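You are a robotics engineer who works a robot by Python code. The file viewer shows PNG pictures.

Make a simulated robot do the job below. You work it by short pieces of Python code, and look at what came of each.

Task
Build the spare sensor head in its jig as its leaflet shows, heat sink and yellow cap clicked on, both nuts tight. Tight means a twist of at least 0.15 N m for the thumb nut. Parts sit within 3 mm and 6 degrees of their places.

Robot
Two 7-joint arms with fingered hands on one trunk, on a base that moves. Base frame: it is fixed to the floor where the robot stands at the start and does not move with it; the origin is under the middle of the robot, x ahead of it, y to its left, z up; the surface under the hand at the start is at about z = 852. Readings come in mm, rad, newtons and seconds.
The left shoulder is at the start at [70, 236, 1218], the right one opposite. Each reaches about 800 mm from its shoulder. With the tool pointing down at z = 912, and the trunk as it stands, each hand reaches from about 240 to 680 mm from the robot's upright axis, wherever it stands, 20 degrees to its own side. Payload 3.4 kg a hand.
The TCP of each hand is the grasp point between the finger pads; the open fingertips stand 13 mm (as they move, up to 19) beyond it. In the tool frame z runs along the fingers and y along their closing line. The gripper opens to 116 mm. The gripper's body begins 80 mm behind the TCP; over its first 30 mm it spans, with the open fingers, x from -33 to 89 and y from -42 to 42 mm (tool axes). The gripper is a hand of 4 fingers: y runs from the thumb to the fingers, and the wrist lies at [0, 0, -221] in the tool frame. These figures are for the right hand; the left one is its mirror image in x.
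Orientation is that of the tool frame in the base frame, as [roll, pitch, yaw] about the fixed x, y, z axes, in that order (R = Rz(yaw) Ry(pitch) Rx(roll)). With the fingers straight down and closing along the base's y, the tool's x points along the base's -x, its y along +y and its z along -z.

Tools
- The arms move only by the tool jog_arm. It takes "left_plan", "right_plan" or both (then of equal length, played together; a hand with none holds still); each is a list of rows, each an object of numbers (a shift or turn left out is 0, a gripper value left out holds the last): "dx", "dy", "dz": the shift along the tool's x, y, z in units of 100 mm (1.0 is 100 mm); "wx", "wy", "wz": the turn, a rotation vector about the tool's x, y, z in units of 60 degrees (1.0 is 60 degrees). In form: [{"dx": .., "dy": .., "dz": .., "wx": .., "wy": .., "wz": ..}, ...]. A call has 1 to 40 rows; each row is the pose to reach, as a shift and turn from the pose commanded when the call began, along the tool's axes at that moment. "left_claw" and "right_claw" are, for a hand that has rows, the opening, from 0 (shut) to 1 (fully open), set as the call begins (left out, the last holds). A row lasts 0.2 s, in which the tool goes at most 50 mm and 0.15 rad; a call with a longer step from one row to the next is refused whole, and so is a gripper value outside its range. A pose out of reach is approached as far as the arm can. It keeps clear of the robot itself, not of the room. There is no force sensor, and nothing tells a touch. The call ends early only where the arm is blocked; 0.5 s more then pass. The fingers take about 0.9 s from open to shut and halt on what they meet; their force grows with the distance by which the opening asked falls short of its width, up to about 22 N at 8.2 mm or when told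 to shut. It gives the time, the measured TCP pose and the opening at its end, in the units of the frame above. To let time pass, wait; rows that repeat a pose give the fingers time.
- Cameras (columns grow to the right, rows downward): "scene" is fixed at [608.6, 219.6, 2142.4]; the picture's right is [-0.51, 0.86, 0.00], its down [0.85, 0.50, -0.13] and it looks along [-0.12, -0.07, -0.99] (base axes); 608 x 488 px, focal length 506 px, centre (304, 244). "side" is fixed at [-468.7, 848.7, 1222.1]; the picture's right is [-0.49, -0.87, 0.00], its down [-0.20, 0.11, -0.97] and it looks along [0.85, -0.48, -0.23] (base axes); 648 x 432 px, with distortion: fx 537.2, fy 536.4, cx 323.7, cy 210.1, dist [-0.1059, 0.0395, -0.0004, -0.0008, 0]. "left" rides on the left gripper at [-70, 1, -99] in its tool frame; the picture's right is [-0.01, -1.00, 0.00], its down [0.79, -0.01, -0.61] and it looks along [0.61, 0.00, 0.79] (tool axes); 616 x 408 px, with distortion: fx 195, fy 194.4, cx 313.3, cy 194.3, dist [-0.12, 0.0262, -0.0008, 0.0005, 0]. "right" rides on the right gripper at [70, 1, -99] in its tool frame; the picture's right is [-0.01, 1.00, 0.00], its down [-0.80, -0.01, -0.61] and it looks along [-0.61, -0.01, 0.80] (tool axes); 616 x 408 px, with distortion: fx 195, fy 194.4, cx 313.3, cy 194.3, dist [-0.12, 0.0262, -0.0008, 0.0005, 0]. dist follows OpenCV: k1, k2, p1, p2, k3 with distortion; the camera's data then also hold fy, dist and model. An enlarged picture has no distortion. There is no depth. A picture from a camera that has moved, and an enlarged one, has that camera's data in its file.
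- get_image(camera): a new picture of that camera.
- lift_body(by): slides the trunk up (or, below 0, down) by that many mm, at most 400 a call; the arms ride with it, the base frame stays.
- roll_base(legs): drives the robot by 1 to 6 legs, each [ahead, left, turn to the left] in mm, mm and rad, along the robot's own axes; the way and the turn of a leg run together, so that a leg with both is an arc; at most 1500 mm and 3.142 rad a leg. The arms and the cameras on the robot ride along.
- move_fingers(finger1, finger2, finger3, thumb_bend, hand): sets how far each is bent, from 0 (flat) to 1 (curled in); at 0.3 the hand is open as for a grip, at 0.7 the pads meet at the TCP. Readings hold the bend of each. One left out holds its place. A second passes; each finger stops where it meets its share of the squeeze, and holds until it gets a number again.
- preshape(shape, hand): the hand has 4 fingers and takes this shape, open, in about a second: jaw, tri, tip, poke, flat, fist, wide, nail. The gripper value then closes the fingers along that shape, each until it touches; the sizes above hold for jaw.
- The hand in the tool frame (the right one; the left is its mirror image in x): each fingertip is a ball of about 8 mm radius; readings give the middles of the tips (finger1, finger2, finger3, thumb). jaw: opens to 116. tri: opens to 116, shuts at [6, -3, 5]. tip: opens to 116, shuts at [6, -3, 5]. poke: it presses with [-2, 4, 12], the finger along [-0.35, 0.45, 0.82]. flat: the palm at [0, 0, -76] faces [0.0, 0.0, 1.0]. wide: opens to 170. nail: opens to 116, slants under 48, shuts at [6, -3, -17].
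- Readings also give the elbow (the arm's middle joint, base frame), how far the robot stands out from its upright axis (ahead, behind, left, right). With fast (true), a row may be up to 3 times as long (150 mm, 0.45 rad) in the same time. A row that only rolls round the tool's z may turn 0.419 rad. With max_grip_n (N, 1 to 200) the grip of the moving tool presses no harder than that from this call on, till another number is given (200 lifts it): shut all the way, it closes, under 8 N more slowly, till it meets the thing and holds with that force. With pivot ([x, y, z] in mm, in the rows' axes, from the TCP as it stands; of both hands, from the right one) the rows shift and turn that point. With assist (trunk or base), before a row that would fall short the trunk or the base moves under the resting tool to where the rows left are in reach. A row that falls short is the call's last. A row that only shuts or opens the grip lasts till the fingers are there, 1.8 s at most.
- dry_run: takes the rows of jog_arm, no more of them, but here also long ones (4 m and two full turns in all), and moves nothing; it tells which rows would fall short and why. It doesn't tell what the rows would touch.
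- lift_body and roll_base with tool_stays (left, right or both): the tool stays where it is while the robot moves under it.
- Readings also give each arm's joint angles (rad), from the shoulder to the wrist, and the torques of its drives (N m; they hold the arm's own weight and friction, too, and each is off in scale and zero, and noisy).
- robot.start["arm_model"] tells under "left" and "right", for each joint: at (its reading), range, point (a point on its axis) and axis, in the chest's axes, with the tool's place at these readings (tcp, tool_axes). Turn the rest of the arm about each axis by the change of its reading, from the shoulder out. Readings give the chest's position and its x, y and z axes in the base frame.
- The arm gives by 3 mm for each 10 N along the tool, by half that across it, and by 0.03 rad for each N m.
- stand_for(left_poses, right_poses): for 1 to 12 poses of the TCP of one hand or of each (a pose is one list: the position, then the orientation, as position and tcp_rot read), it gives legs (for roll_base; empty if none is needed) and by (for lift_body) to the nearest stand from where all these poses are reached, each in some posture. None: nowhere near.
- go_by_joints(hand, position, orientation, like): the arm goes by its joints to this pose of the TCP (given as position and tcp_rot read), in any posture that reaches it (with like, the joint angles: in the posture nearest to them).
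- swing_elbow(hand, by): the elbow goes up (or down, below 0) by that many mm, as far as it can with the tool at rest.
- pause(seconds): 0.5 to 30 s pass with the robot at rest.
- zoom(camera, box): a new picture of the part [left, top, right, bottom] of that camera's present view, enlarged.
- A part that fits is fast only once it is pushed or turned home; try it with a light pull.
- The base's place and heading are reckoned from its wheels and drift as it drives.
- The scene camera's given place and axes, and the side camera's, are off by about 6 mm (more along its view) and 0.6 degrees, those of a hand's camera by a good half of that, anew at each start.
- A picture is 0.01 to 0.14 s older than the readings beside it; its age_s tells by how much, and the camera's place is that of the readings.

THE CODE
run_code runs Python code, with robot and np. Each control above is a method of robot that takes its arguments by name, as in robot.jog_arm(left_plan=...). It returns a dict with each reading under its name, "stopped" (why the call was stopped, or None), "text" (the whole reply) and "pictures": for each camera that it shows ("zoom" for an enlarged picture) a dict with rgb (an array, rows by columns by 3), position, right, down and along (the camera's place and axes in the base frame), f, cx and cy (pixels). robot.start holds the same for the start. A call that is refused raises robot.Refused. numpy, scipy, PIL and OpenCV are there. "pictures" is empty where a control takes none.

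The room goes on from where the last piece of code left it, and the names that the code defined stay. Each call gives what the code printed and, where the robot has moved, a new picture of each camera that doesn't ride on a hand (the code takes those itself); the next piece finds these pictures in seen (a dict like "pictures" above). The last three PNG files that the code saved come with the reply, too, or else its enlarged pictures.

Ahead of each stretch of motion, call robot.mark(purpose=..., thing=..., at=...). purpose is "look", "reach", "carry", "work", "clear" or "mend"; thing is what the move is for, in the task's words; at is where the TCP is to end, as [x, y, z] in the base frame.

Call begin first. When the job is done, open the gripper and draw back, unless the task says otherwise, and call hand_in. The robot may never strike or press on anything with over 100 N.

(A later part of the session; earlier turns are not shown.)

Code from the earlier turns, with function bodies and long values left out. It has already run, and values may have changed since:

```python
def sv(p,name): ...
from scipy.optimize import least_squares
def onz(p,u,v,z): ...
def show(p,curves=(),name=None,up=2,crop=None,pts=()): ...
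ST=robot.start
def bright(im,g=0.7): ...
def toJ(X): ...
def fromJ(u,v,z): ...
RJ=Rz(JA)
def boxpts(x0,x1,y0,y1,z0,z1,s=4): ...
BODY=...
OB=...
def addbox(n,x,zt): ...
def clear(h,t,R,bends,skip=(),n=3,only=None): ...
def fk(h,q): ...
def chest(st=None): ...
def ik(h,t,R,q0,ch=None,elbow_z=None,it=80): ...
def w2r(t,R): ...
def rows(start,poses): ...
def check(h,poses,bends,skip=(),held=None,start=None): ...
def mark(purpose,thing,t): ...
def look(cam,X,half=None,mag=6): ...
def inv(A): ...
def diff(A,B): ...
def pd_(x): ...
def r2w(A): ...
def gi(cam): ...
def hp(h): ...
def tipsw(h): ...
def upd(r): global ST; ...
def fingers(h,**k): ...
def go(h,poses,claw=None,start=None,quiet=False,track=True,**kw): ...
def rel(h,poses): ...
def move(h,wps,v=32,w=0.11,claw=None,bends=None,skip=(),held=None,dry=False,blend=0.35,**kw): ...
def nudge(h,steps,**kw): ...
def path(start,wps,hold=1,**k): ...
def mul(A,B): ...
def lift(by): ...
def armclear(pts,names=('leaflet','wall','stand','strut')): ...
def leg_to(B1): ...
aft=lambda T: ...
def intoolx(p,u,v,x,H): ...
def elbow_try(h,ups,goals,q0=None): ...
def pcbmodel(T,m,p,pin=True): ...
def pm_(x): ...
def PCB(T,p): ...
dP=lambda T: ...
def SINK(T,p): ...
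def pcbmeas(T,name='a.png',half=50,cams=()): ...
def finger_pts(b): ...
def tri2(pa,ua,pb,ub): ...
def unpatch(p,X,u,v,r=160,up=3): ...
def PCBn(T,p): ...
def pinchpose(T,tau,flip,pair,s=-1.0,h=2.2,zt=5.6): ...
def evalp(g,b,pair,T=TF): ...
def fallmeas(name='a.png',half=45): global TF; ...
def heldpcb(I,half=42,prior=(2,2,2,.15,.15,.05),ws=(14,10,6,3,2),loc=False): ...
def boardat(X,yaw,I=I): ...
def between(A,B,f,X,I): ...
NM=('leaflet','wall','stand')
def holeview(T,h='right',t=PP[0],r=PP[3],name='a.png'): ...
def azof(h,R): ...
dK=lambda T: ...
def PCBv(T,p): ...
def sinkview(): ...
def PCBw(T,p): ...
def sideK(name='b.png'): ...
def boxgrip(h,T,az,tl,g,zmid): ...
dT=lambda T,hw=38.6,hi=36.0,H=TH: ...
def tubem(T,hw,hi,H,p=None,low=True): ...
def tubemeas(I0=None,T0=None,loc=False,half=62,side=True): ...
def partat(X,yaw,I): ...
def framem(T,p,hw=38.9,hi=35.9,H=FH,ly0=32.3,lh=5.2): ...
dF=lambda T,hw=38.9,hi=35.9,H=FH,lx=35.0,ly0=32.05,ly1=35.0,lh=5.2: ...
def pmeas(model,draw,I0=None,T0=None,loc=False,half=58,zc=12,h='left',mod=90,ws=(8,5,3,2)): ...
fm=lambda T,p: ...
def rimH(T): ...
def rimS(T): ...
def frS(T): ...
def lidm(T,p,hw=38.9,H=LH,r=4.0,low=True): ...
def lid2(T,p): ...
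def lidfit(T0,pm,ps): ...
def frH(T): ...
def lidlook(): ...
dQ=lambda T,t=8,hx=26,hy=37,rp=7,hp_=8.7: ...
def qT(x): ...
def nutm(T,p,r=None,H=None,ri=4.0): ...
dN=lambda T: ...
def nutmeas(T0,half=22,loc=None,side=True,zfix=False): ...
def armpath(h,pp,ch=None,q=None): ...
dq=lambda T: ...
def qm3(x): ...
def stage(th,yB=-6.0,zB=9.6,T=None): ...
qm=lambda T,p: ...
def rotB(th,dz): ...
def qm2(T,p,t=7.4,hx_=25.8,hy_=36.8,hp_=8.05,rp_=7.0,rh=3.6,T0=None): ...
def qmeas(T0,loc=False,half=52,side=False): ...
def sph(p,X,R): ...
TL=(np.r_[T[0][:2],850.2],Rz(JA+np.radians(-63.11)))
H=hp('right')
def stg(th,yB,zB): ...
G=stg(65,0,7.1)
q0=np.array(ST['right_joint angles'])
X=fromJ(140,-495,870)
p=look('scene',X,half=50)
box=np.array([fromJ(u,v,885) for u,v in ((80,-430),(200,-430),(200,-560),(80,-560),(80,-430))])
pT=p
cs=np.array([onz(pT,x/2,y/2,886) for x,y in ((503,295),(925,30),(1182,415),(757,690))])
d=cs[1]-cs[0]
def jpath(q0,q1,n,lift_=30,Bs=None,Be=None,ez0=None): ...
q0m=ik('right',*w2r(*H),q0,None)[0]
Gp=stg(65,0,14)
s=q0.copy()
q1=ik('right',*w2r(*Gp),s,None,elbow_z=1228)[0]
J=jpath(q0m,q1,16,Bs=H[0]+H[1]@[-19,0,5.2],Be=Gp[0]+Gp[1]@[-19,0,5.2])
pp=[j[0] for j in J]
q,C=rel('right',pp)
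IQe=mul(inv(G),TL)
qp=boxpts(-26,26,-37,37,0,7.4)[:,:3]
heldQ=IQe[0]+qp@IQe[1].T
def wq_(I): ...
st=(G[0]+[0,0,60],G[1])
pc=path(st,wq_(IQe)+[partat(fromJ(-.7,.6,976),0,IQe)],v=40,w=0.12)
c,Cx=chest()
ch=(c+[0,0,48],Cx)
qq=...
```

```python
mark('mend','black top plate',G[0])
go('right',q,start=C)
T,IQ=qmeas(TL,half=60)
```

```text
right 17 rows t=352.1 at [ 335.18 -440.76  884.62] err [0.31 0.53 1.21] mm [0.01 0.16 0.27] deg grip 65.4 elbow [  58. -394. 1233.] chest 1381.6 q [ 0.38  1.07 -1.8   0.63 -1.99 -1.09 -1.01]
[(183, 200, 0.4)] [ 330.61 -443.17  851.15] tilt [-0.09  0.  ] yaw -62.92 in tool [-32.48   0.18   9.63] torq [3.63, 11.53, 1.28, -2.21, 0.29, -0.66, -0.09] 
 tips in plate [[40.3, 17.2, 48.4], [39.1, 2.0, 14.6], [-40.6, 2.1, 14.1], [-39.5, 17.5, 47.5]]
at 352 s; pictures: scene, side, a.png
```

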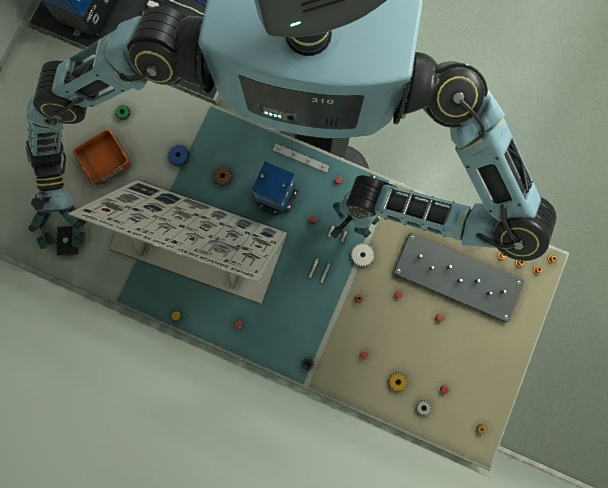

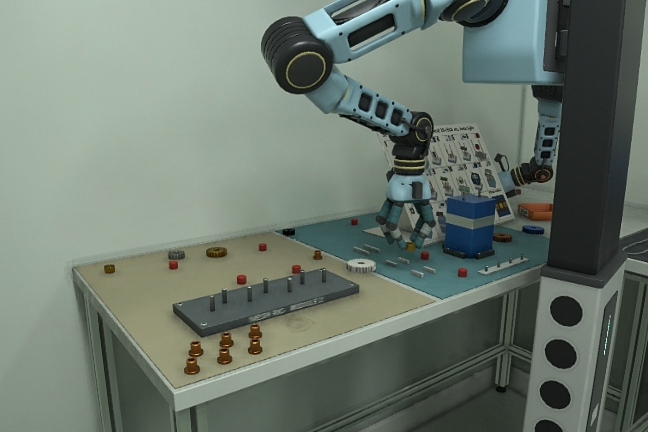

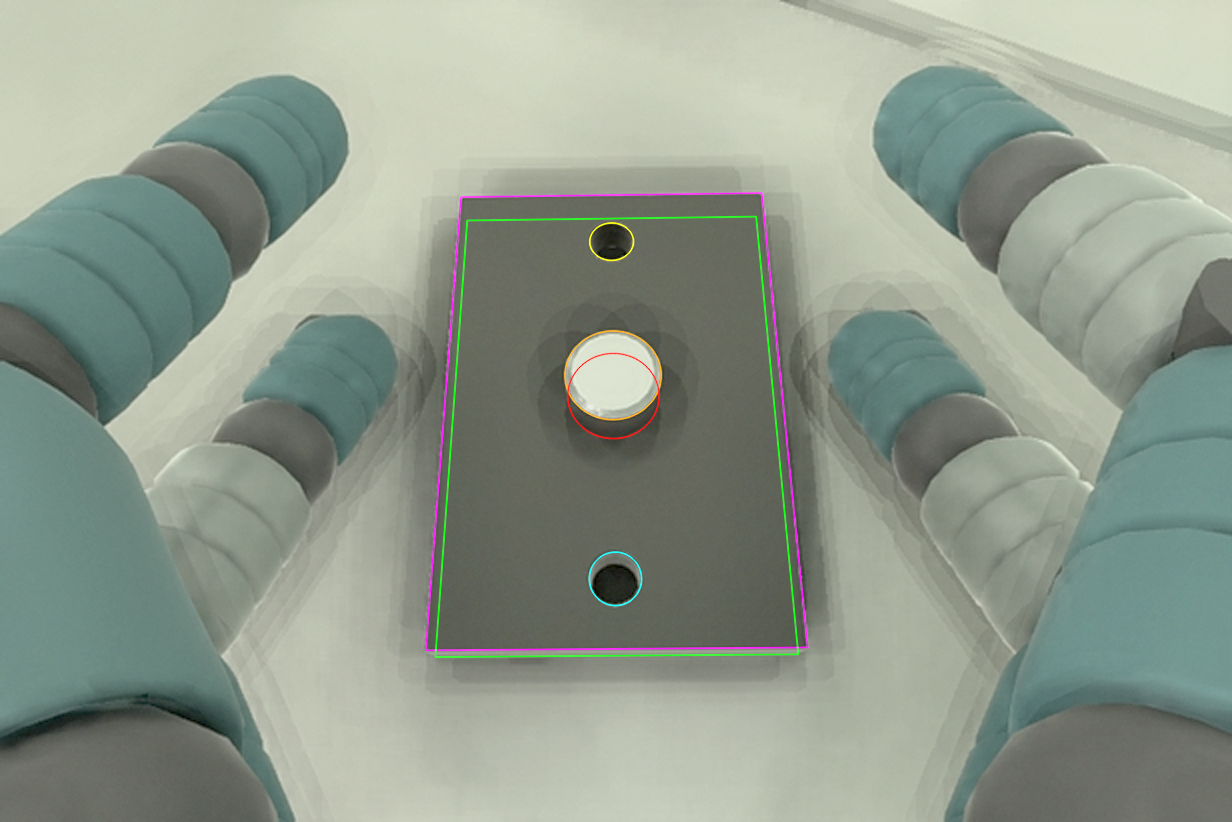

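```python
fingers('right',finger2=0.505,finger3=0.505)
tq0=np.array(ST['right_joint torques'])
d=RJ.T@(T[1]@[0.4,-1.7,0])
nudge('right',[[d[0]*.6,d[1]*.6,-3],[d[0],d[1],-5.8],[d[0],d[1],-7.3],[d[0],d[1],-7.3]])
T,IQ=qmeas(T,half=60); print(np.array(ST['right_joint torques'])-tq0)
```

```text
t 353.0 bend [0.48, 0.5, 0.5, 0.47] tips [[18.8, 40.3, 4.4], [-19.3, 37.6, 4.4], [-19.3, -37.0, 5.3], [17.8, -39.5, 5.2]] w 65.4
right 4 rows t=353.9 at [ 332.91 -441.09  875.66] err [-0.85  1.01 -0.88] mm [0.03 0.09 0.21] deg grip 65.4 elbow [  52. -383. 1219.] chest 1381.6 q [ 0.36  1.01 -1.8   0.53 -1.99 -1.11 -0.97]
[(185, 200, 0.37)] [ 329.32 -442.32  849.67] tilt [-0.16  0.23] yaw -62.93 in tool [-25.11  -0.45   7.7 ] torq [3.81, 11.22, 1.15, -2.51, 0.31, -0.55, -0.13] 
 tips in plate [[41.1, 15.8, 40.8], [38.1, -0.5, 6.3], [-36.5, 0.3, 6.6], [-38.7, 16.1, 40.2]]
[-0.22 -0.42  0.25 -0.36  0.12  0.07 -0.02]
at 354 s; pictures: scene, side, a.png
```

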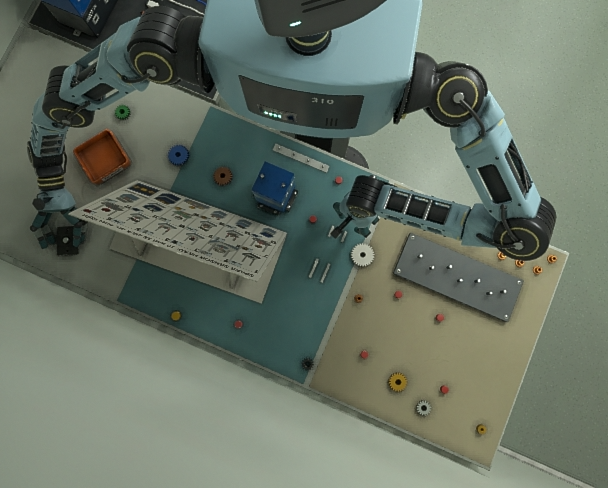

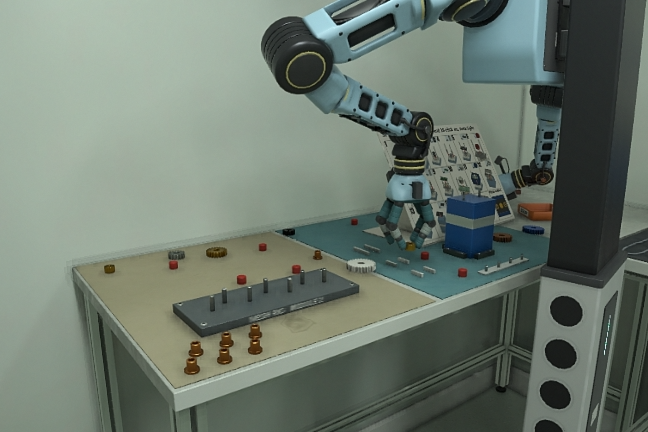

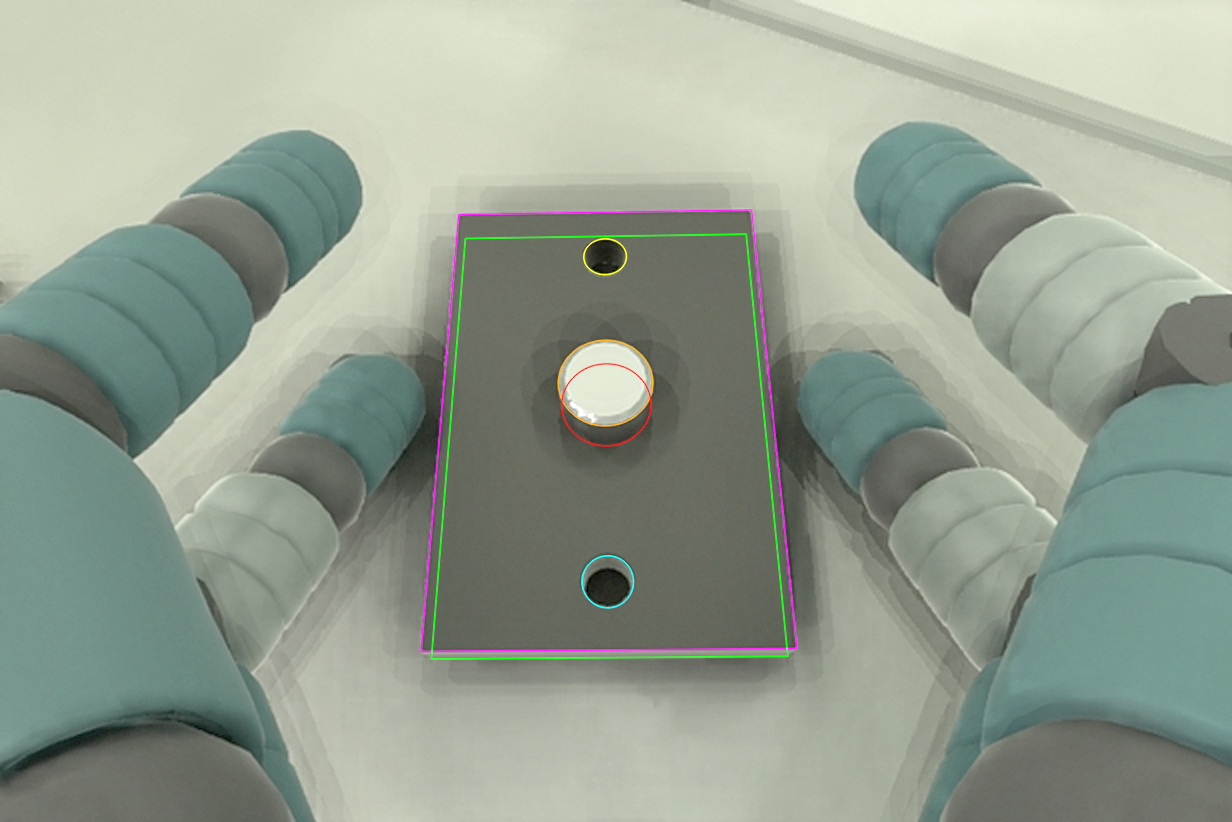

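```python
nudge('right',[[0,0,-.7]])
print(np.array(ST['right_joint torques'])-tq0)
fingers('right',finger2=0.62,finger3=0.62)
T,IQ=qmeas(T,half=60); print(np.array(ST['right_joint torques'])-tq0)
```

```text
right 1 rows t=354.4 at [ 332.7  -442.49  875.51] err [-0.59 -0.77 -0.01] mm [-0.07  0.06 -0.1 ] deg grip 65.4 elbow [  55. -384. 1218.] chest 1381.6 q [ 0.35  1.   -1.8   0.51 -1.99 -1.11 -0.97]
[-0.92 -0.95 -0.56 -0.26 -0.06  0.14  0.08]
t 355.7 bend [0.48, 0.52, 0.53, 0.47] tips [[18.8, 40.3, 4.4], [-19.3, 33.1, 5.0], [-19.3, -32.8, 5.6], [17.8, -39.5, 5.2]] w 65.4
[(185, 200, 0.41)] [ 329.56 -444.02  850.09] tilt [ 0.13 -0.07] yaw -62.78 in tool [-24.51   0.27   8.21] torq [3.18, 10.38, 0.29, -2.11, 0.04, -0.1, -0.05] 
 tips in plate [[40.1, 14.8, 40.8], [32.8, -0.9, 6.1], [-33.1, 0.0, 5.8], [-39.7, 15.5, 39.6]]
[-0.85 -1.26 -0.61  0.04 -0.15  0.52  0.06]
at 356 s; pictures: scene, side, a.png
```

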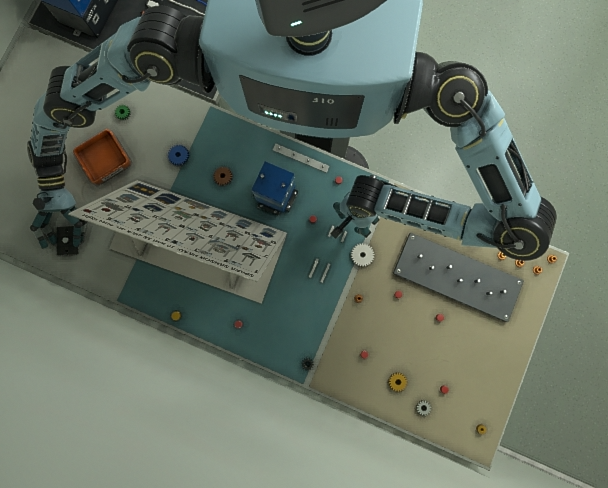

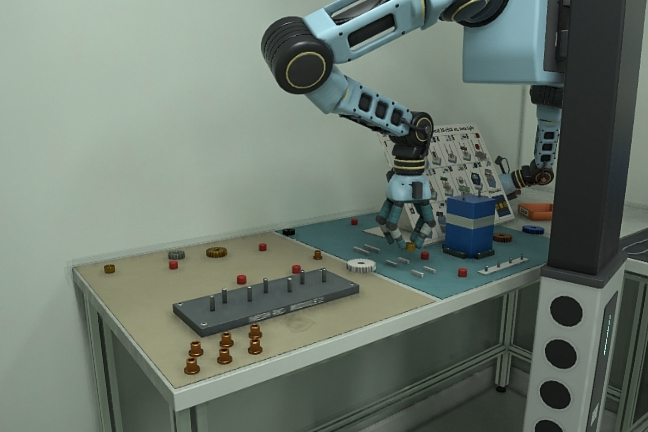

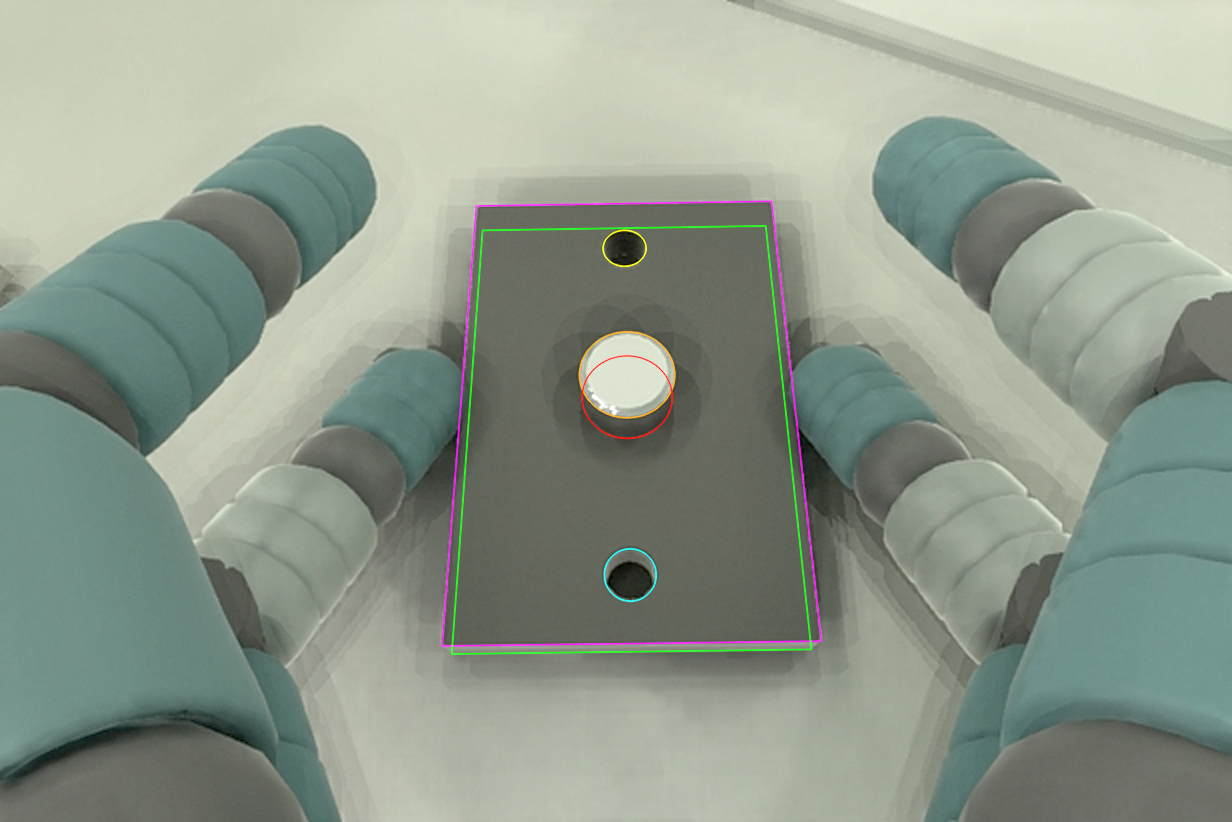

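```python
mark('carry','black top plate',partat(fromJ(-.7,.6,976.3),0,IQ)[0])
IQ0=IQ
nudge('right',[[0,0,.7],[0,0,1.8],[0,0,3.5],[0,0,6],[0,0,9],[0,0,11],[0,0,11]])
print(ST['right_bend'],ST['right_fingertips'])
T,IQ=qmeas(mul(hp('right'),IQ),half=60); print(pd_(diff(IQ,IQ0)))
```

```text
right 7 rows t=357.3 at [ 334.38 -441.45  885.39] err [ 1.17  0.75 -1.13] mm [-0.02  0.02 -0.07] deg grip 65.4 elbow [  56. -396. 1236.] chest 1381.9 q [ 0.38  1.08 -1.79  0.65 -1.99 -1.08 -1.02]
[0.48, 0.5, 0.51, 0.47] [[18.8, 40.3, 4.4], [-19.3, 39.2, 5.1], [-19.0, -35.6, 5.3], [17.8, -39.5, 5.2]]
[(142, 200, 0.41)] [ 331.63 -444.11  855.29] tilt [-7.3  -1.93] yaw -63.28 in tool [-28.78   1.19   9.55] torq [4.23, 11.93, 1.13, -2.02, 0.12, -0.77, -0.03] 
 tips in plate [[40.4, 21.3, 41.6], [38.3, 1.3, 9.2], [-36.5, 1.8, 11.6], [-39.4, 21.6, 42.7]]
[-4.27  0.92  1.35] mm [-1.02  7.46 -1.39] deg
at 357 s; pictures: scene, side, a.png
```

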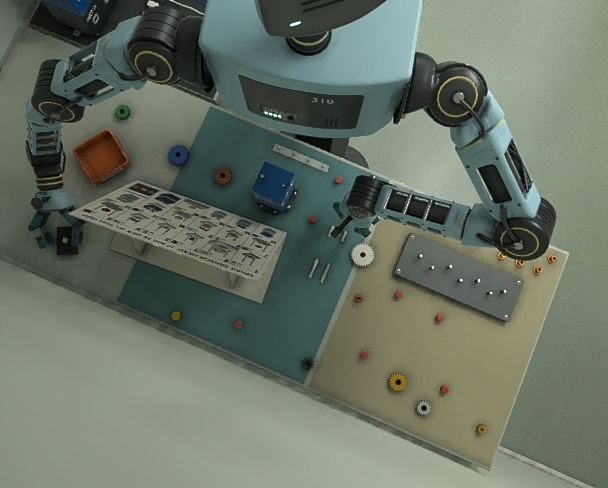

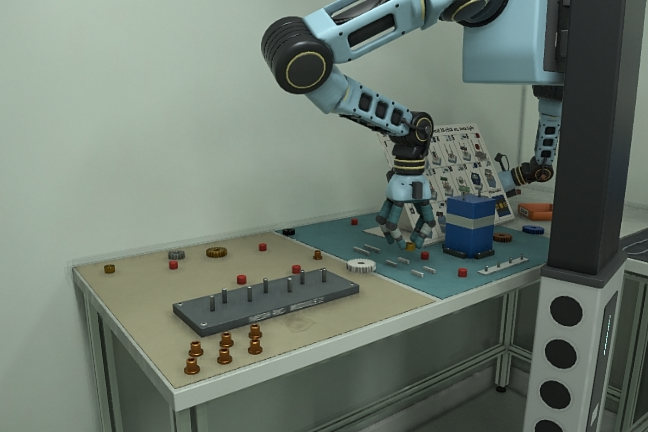

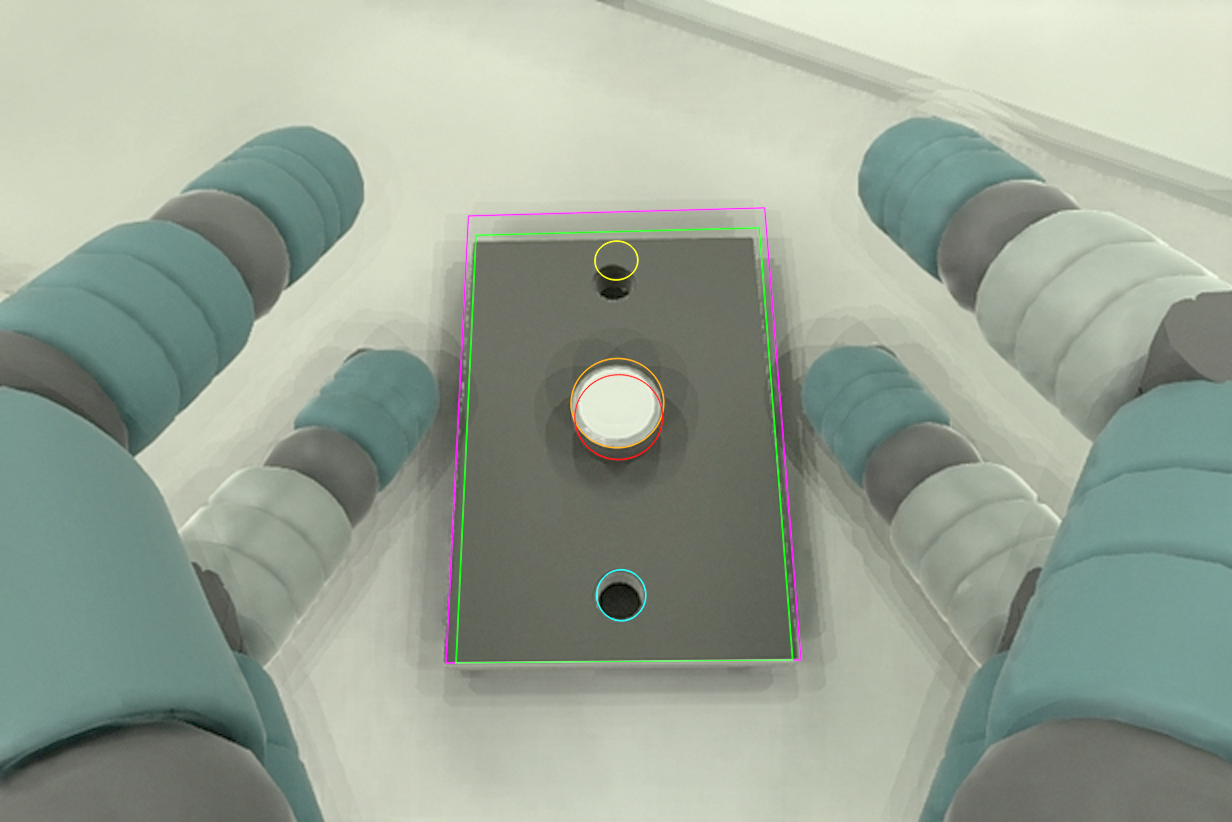

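```python
mark('mend','black top plate',G[0])
fingers('right',finger2=0.524,finger3=0.524)
tq0=np.array(ST['right_joint torques'])
nudge('right',[[0,0,-4],[0,0,-7.5],[0,0,-9.6],[0,0,-10.5],[0,0,-10.5]])
T,IQ=qmeas(mul(hp('right'),IQ0),half=60); print(np.array(ST['right_joint torques'])-tq0,ST['right_bend'])
```

```text
t 358.2 bend [0.48, 0.52, 0.52, 0.47] tips [[18.8, 40.3, 4.4], [-20.1, 33.8, 4.2], [-19.8, -34.6, 5.4], [17.8, -39.5, 5.2]] w 65.4
right 5 rows t=359.4 at [ 333.15 -442.02  875.31] err [-0.41 -0.24 -0.31] mm [-0.01 -0.01  0.03] deg grip 65.4 elbow [  55. -383. 1217.] chest 1381.9 q [ 0.35  1.   -1.8   0.52 -1.99 -1.11 -0.97]
[(187, 200, 0.41)] [ 330.6  -443.62  849.9 ] tilt [-0.08  0.1 ] yaw -62.77 in tool [-24.25   0.34   8.13] torq [3.42, 11.15, 1.33, -2.08, 0.24, -0.55, -0.08] 
 tips in plate [[40.2, 14.8, 40.3], [33.5, -2.0, 5.3], [-34.9, -0.4, 5.3], [-39.6, 15.5, 39.4]]
[-0.33 -0.09  0.12  0.36  0.01  0.17  0.  ] [0.48, 0.52, 0.52, 0.47]
at 359 s; pictures: scene, side, a.png
```

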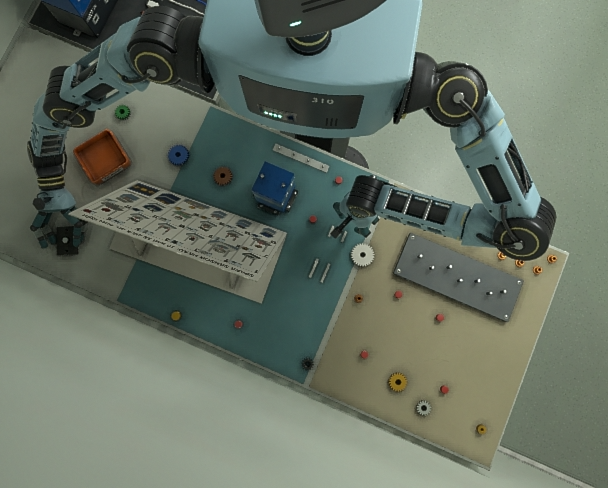

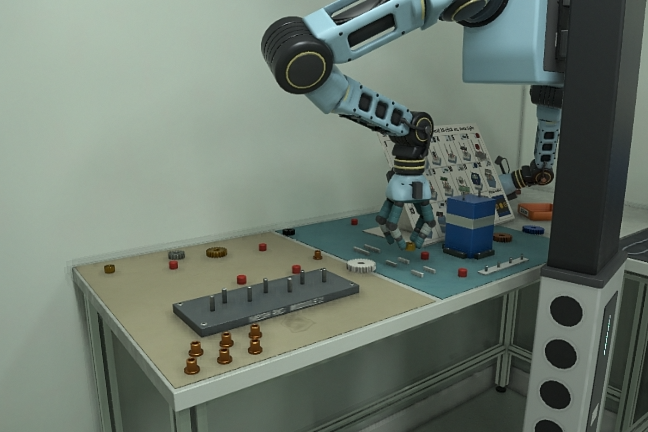

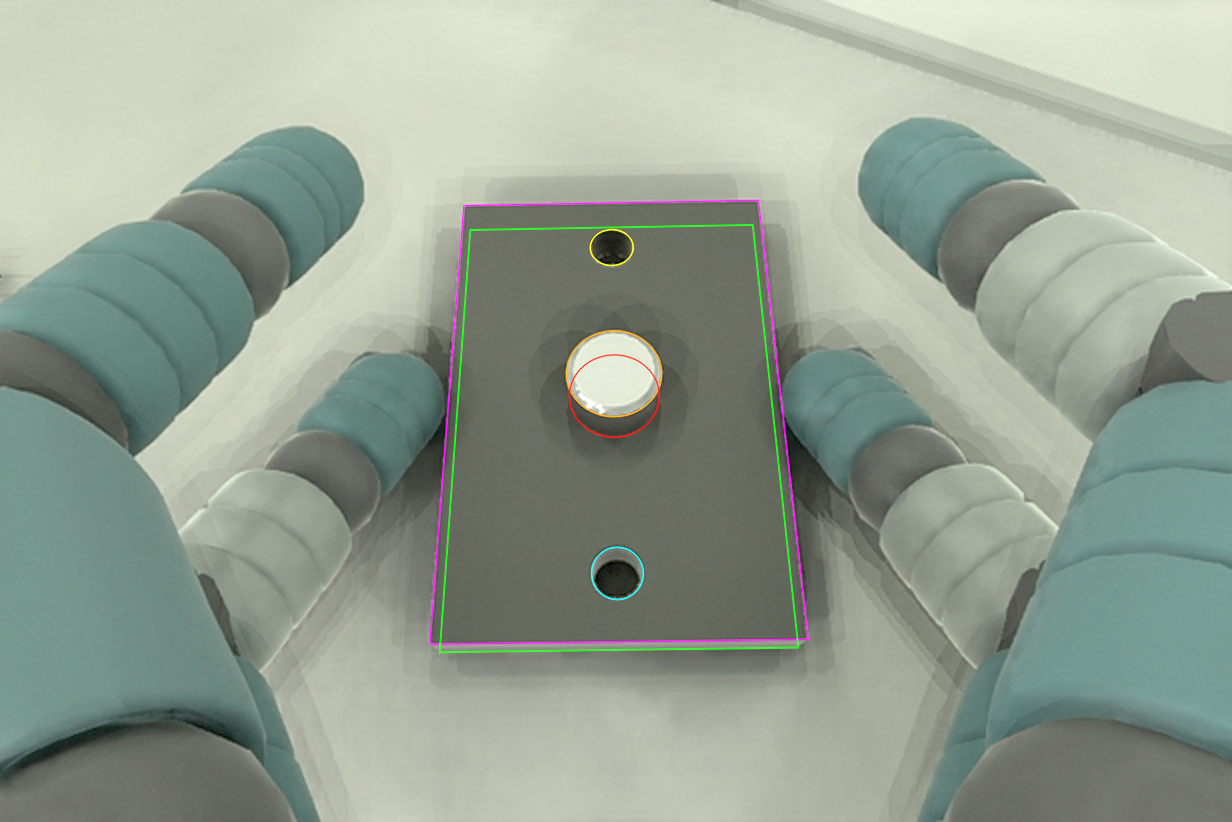

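```python
fingers('right',finger2=0.64,finger3=0.64)
T,IQ=qmeas(T,half=60); print(np.array(ST['right_joint torques'])-tq0)
pm=qmeas.P; im=show(pm,[sph(pm,X,8) for X in tipsw('right')]).astype(float); sv(np.clip((im/255)**0.6*290,0,255).astype(np.uint8),'b.png')
```

```text
t 360.3 bend [0.48, 0.52, 0.54, 0.47] tips [[18.8, 40.3, 4.4], [-18.9, 34.5, 6.1], [-19.9, -30.2, 6.5], [17.8, -39.5, 5.2]] w 65.4
[(191, 200, 0.42)] [ 331.78 -444.39  850.1 ] tilt [-0.   -0.12] yaw -63.04 in tool [-24.19   1.63   9.77] torq [4.17, 10.76, 0.75, -2.02, 0.11, -0.16, -0.15] 
 tips in plate [[38.8, 13.5, 41.1], [32.9, -1.1, 6.3], [-31.8, -1.1, 5.3], [-41.0, 13.9, 40.0]]
[ 0.42 -0.48 -0.46  0.42 -0.12  0.56 -0.07]
at 360 s; pictures: scene, side, a.png, b.png
```

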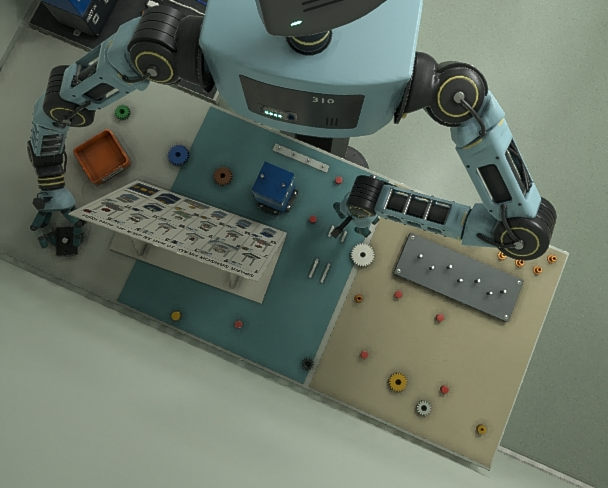

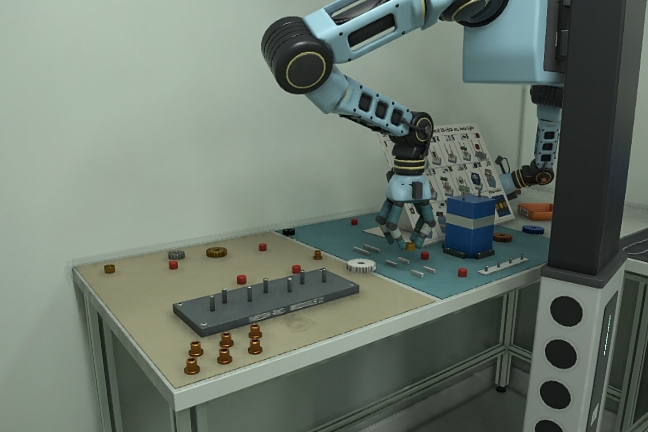

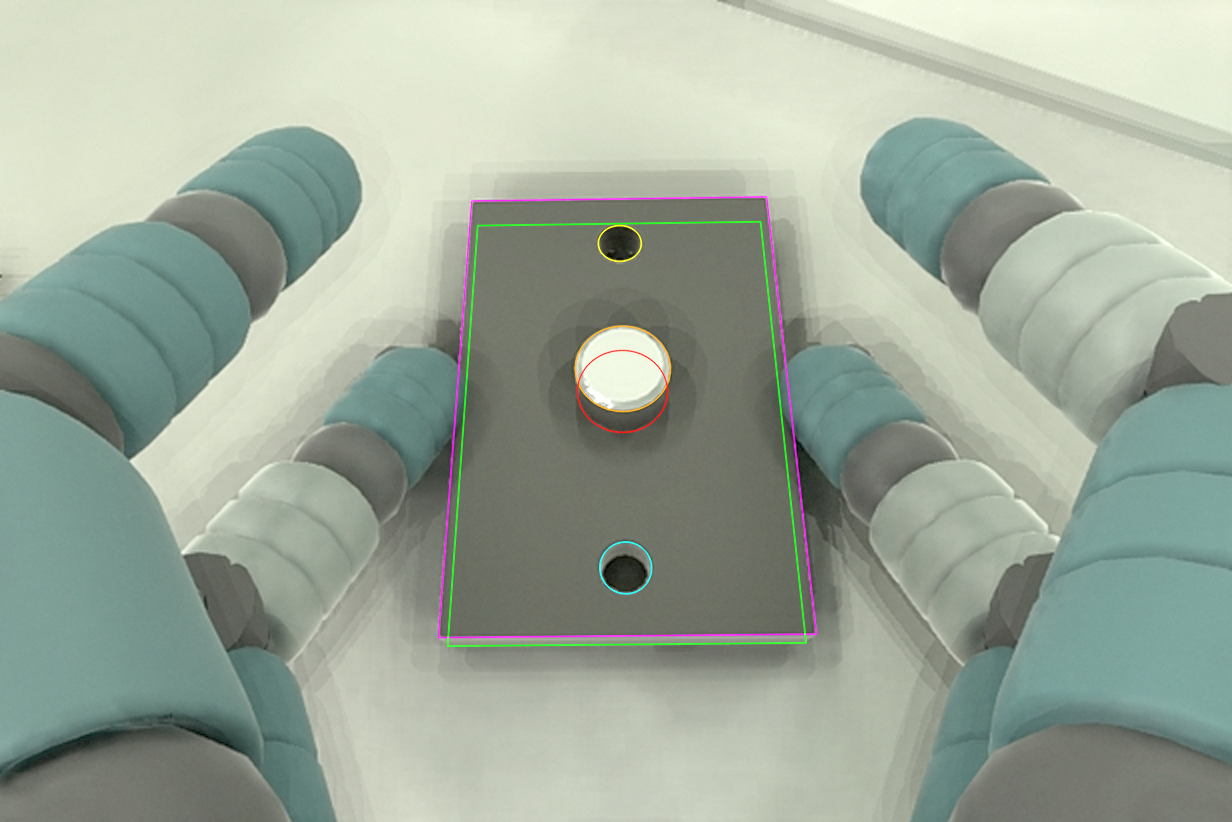

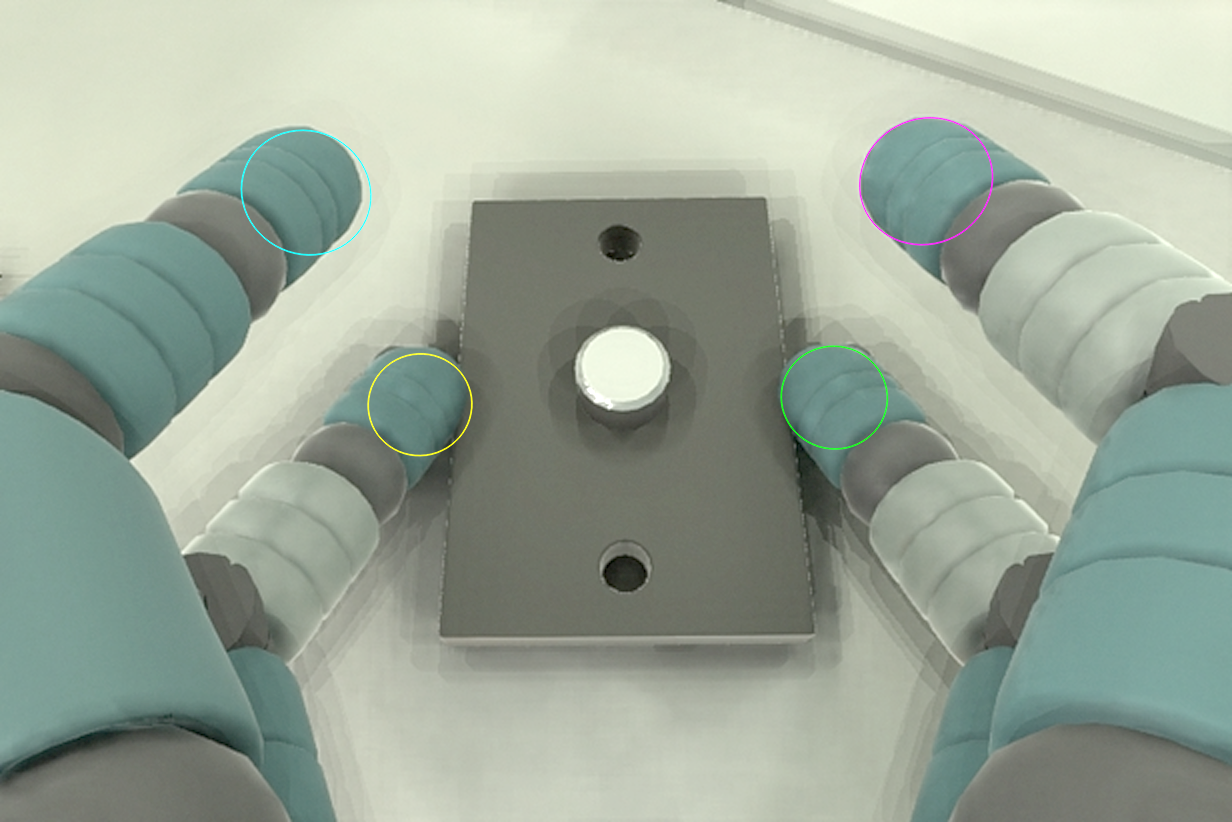

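```python
mark('carry','black top plate',partat(fromJ(-.7,.6,976.3),0,IQ)[0])
IQ0=IQ
nudge('right',[[0,0,.7],[0,0,1.8],[0,0,3.5],[0,0,6],[0,0,8],[0,0,9],[0,0,9]])
print(ST['right_bend'],ST['right_fingertips'])
T,IQ=qmeas(mul(hp('right'),IQ),half=60); print(pd_(diff(IQ,IQ0)))
```

```text
right 7 rows t=361.9 at [ 333.52 -442.47  883.45] err [ 0.16 -0.55 -1.06] mm [-0.04  0.04  0.04] deg grip 65.4 elbow [  55. -395. 1234.] chest 1380.3 q [ 0.38  1.07 -1.79  0.64 -1.99 -1.09 -1.01]
[0.48, 0.52, 0.54, 0.47] [[18.8, 40.3, 4.4], [-18.9, 34.5, 6.1], [-19.9, -30.2, 6.5], [17.8, -39.5, 5.2]]
[(192, 200, 0.35)] [ 333.07 -444.86  856.89] tilt [0.87 0.39] yaw -62.87 in tool [-24.64   1.99  10.02] torq [4.69, 11.91, 1.37, -2.14, 0.27, -0.76, -0.13] 
 tips in plate [[38.4, 12.7, 41.8], [32.5, -1.3, 6.8], [-32.2, -1.1, 5.8], [-41.4, 13.3, 40.7]]
[-0.46  0.36  0.24] mm [ 0.09 -0.93 -0.01] deg
at 362 s; pictures: scene, side, a.png
```

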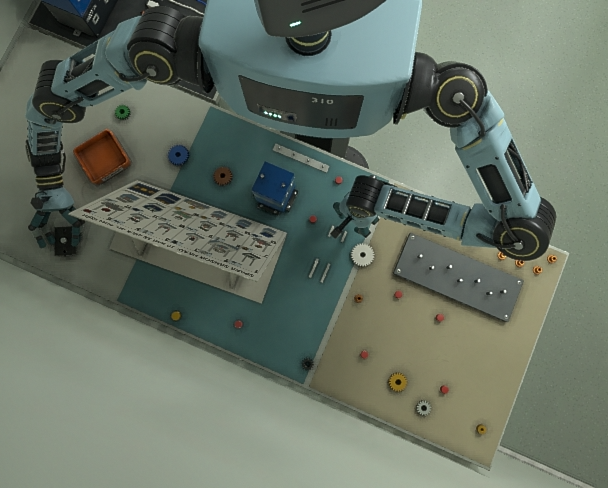

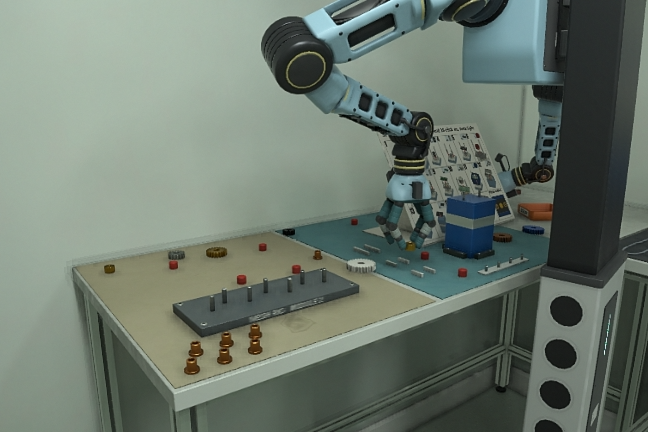

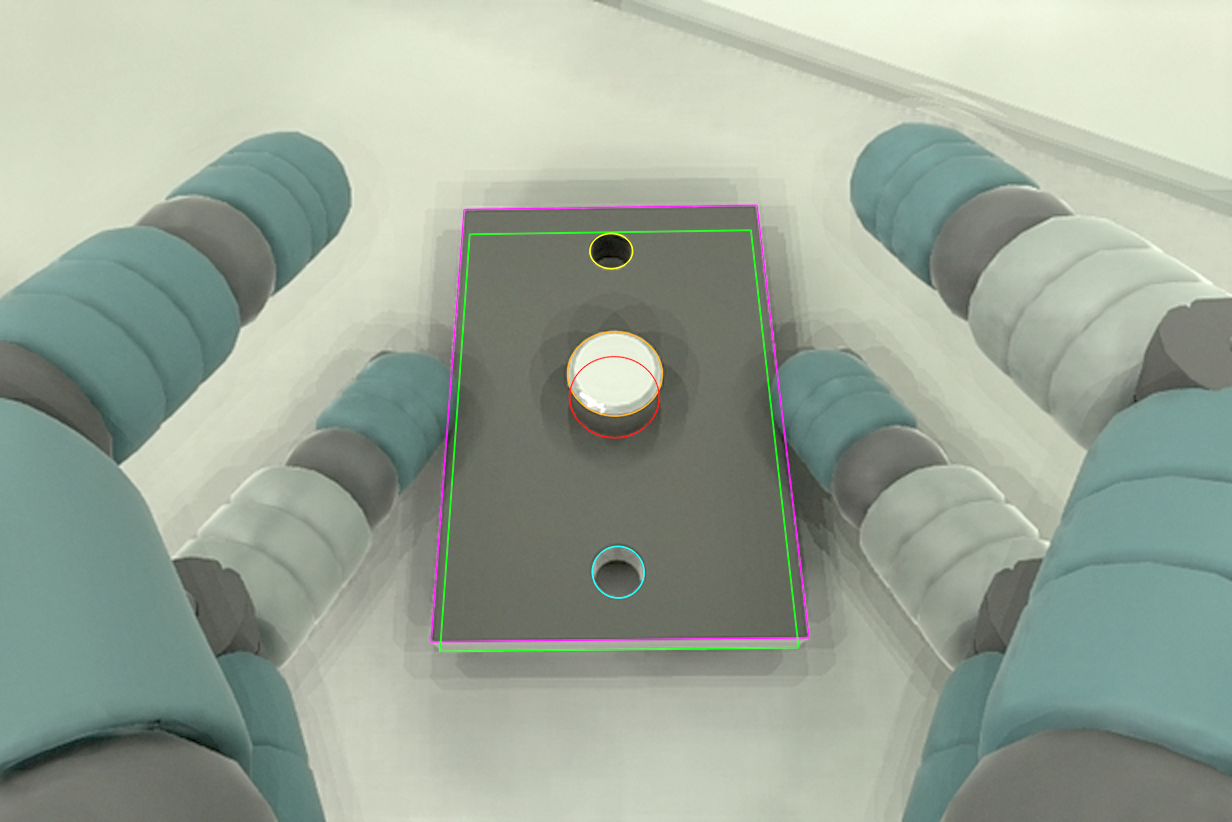

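```python
IQ1=IQ
upd(robot.pause(seconds=3))
print(ST['right_bend'],ST['right_fingertips'])
T,IQ=qmeas(mul(hp('right'),IQ),half=60); print(pd_(diff(IQ,IQ1)))
```

```text
[0.48, 0.52, 0.54, 0.47] [[18.8, 40.3, 4.4], [-18.9, 34.5, 6.1], [-19.9, -30.2, 6.5], [17.8, -39.5, 5.2]]
[(193, 200, 0.36)] [ 332.84 -444.7   856.95] tilt [0.96 0.31] yaw -62.86 in tool [-24.68   1.96  10.03] torq [3.89, 11.83, 1.24, -2.31, 0.32, -0.78, -0.05] 
 tips in plate [[38.4, 12.7, 41.9], [32.5, -1.3, 6.9], [-32.2, -1.2, 5.8], [-41.4, 13.2, 40.7]]
[-0.04 -0.02  0.01] mm [-0.   -0.05  0.08] deg
at 365 s; pictures: scene, side, a.png
```

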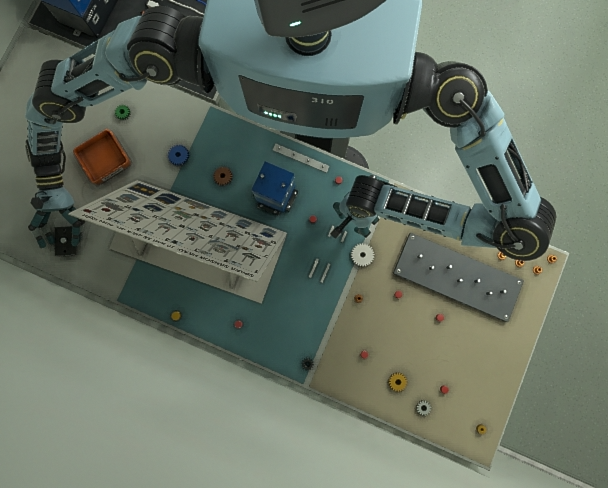

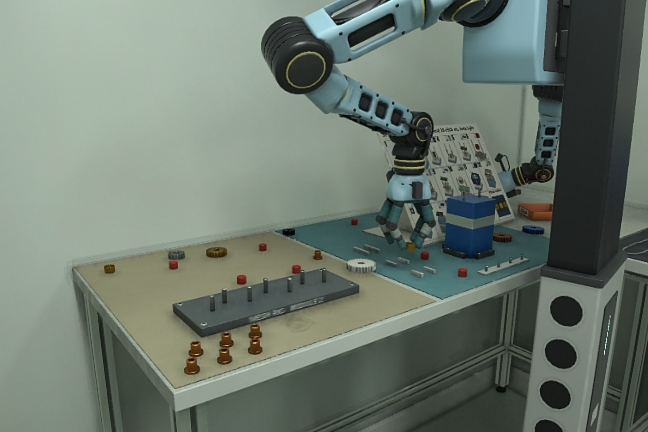

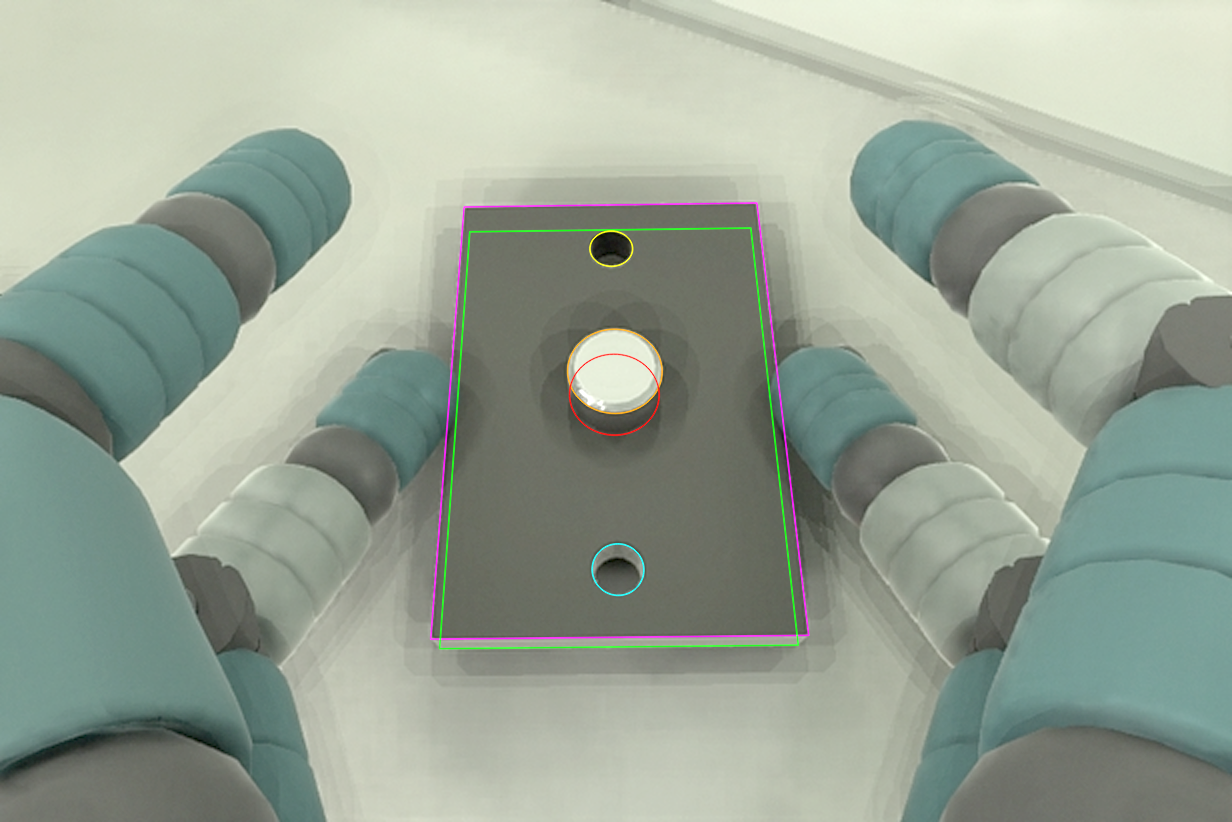

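```python
lift(50); OB.pop('plate',None)
T,IQ=qmeas(mul(hp('right'),IQ),half=60); print(pd_(diff(IQ,IQ1)))
heldQ=IQ[0]+qp@IQ[1].T
wq=[partat(fromJ(235,-474,925),-55,IQ),partat(fromJ(108,-432,945),-34,IQ),partat(fromJ(40,-305,965),-12,IQ),partat(fromJ(6,-135,1009),0,IQ),partat(fromJ(-.7,.6,1008),0,IQ)]
pp=move('right',wq,v=26,w=0.08,bends=[.48,.53,.53,.48],held=heldQ,dry=True); print(armpath('right',pp))
```

```text
chest 1431.2 t 366.2
[(195, 200, 0.28)] [ 332.39 -444.34  906.8 ] tilt [1.01 0.27] yaw -62.89 in tool [-24.79   1.95  10.1 ] torq [4.77, 11.79, 1.46, -2.64, 0.35, -0.79, -0.08] 
 tips in plate [[38.3, 12.6, 42.1], [32.5, -1.3, 7.0], [-32.2, -1.2, 5.9], [-41.5, 13.2, 40.8]]
[-0.15 -0.04  0.09] mm [ 0.03 -0.06  0.14] deg
clear [(12.0, 'held:rodL', 28), (12.0, 'held:rodR', 28), (26.8, 'rodR', 27, [-19.0, 33.0, 5.0]), (31.0, 'tubeJ', 28, [-19.0, -33.0, 5.0])]
31 every row is in reach [ 0.27  1.27 -1.72  2.22 -2.21 -0.25 -2.25] 0.0 elbow [  36. -429. 1324.]
((145, 'leaflet', 0), array([ 0.27,  1.27, -1.72,  2.22, -2.21, -0.25, -2.25]), array([  36., -429., 1324.]))
at 366 s; pictures: scene, side, a.png
```

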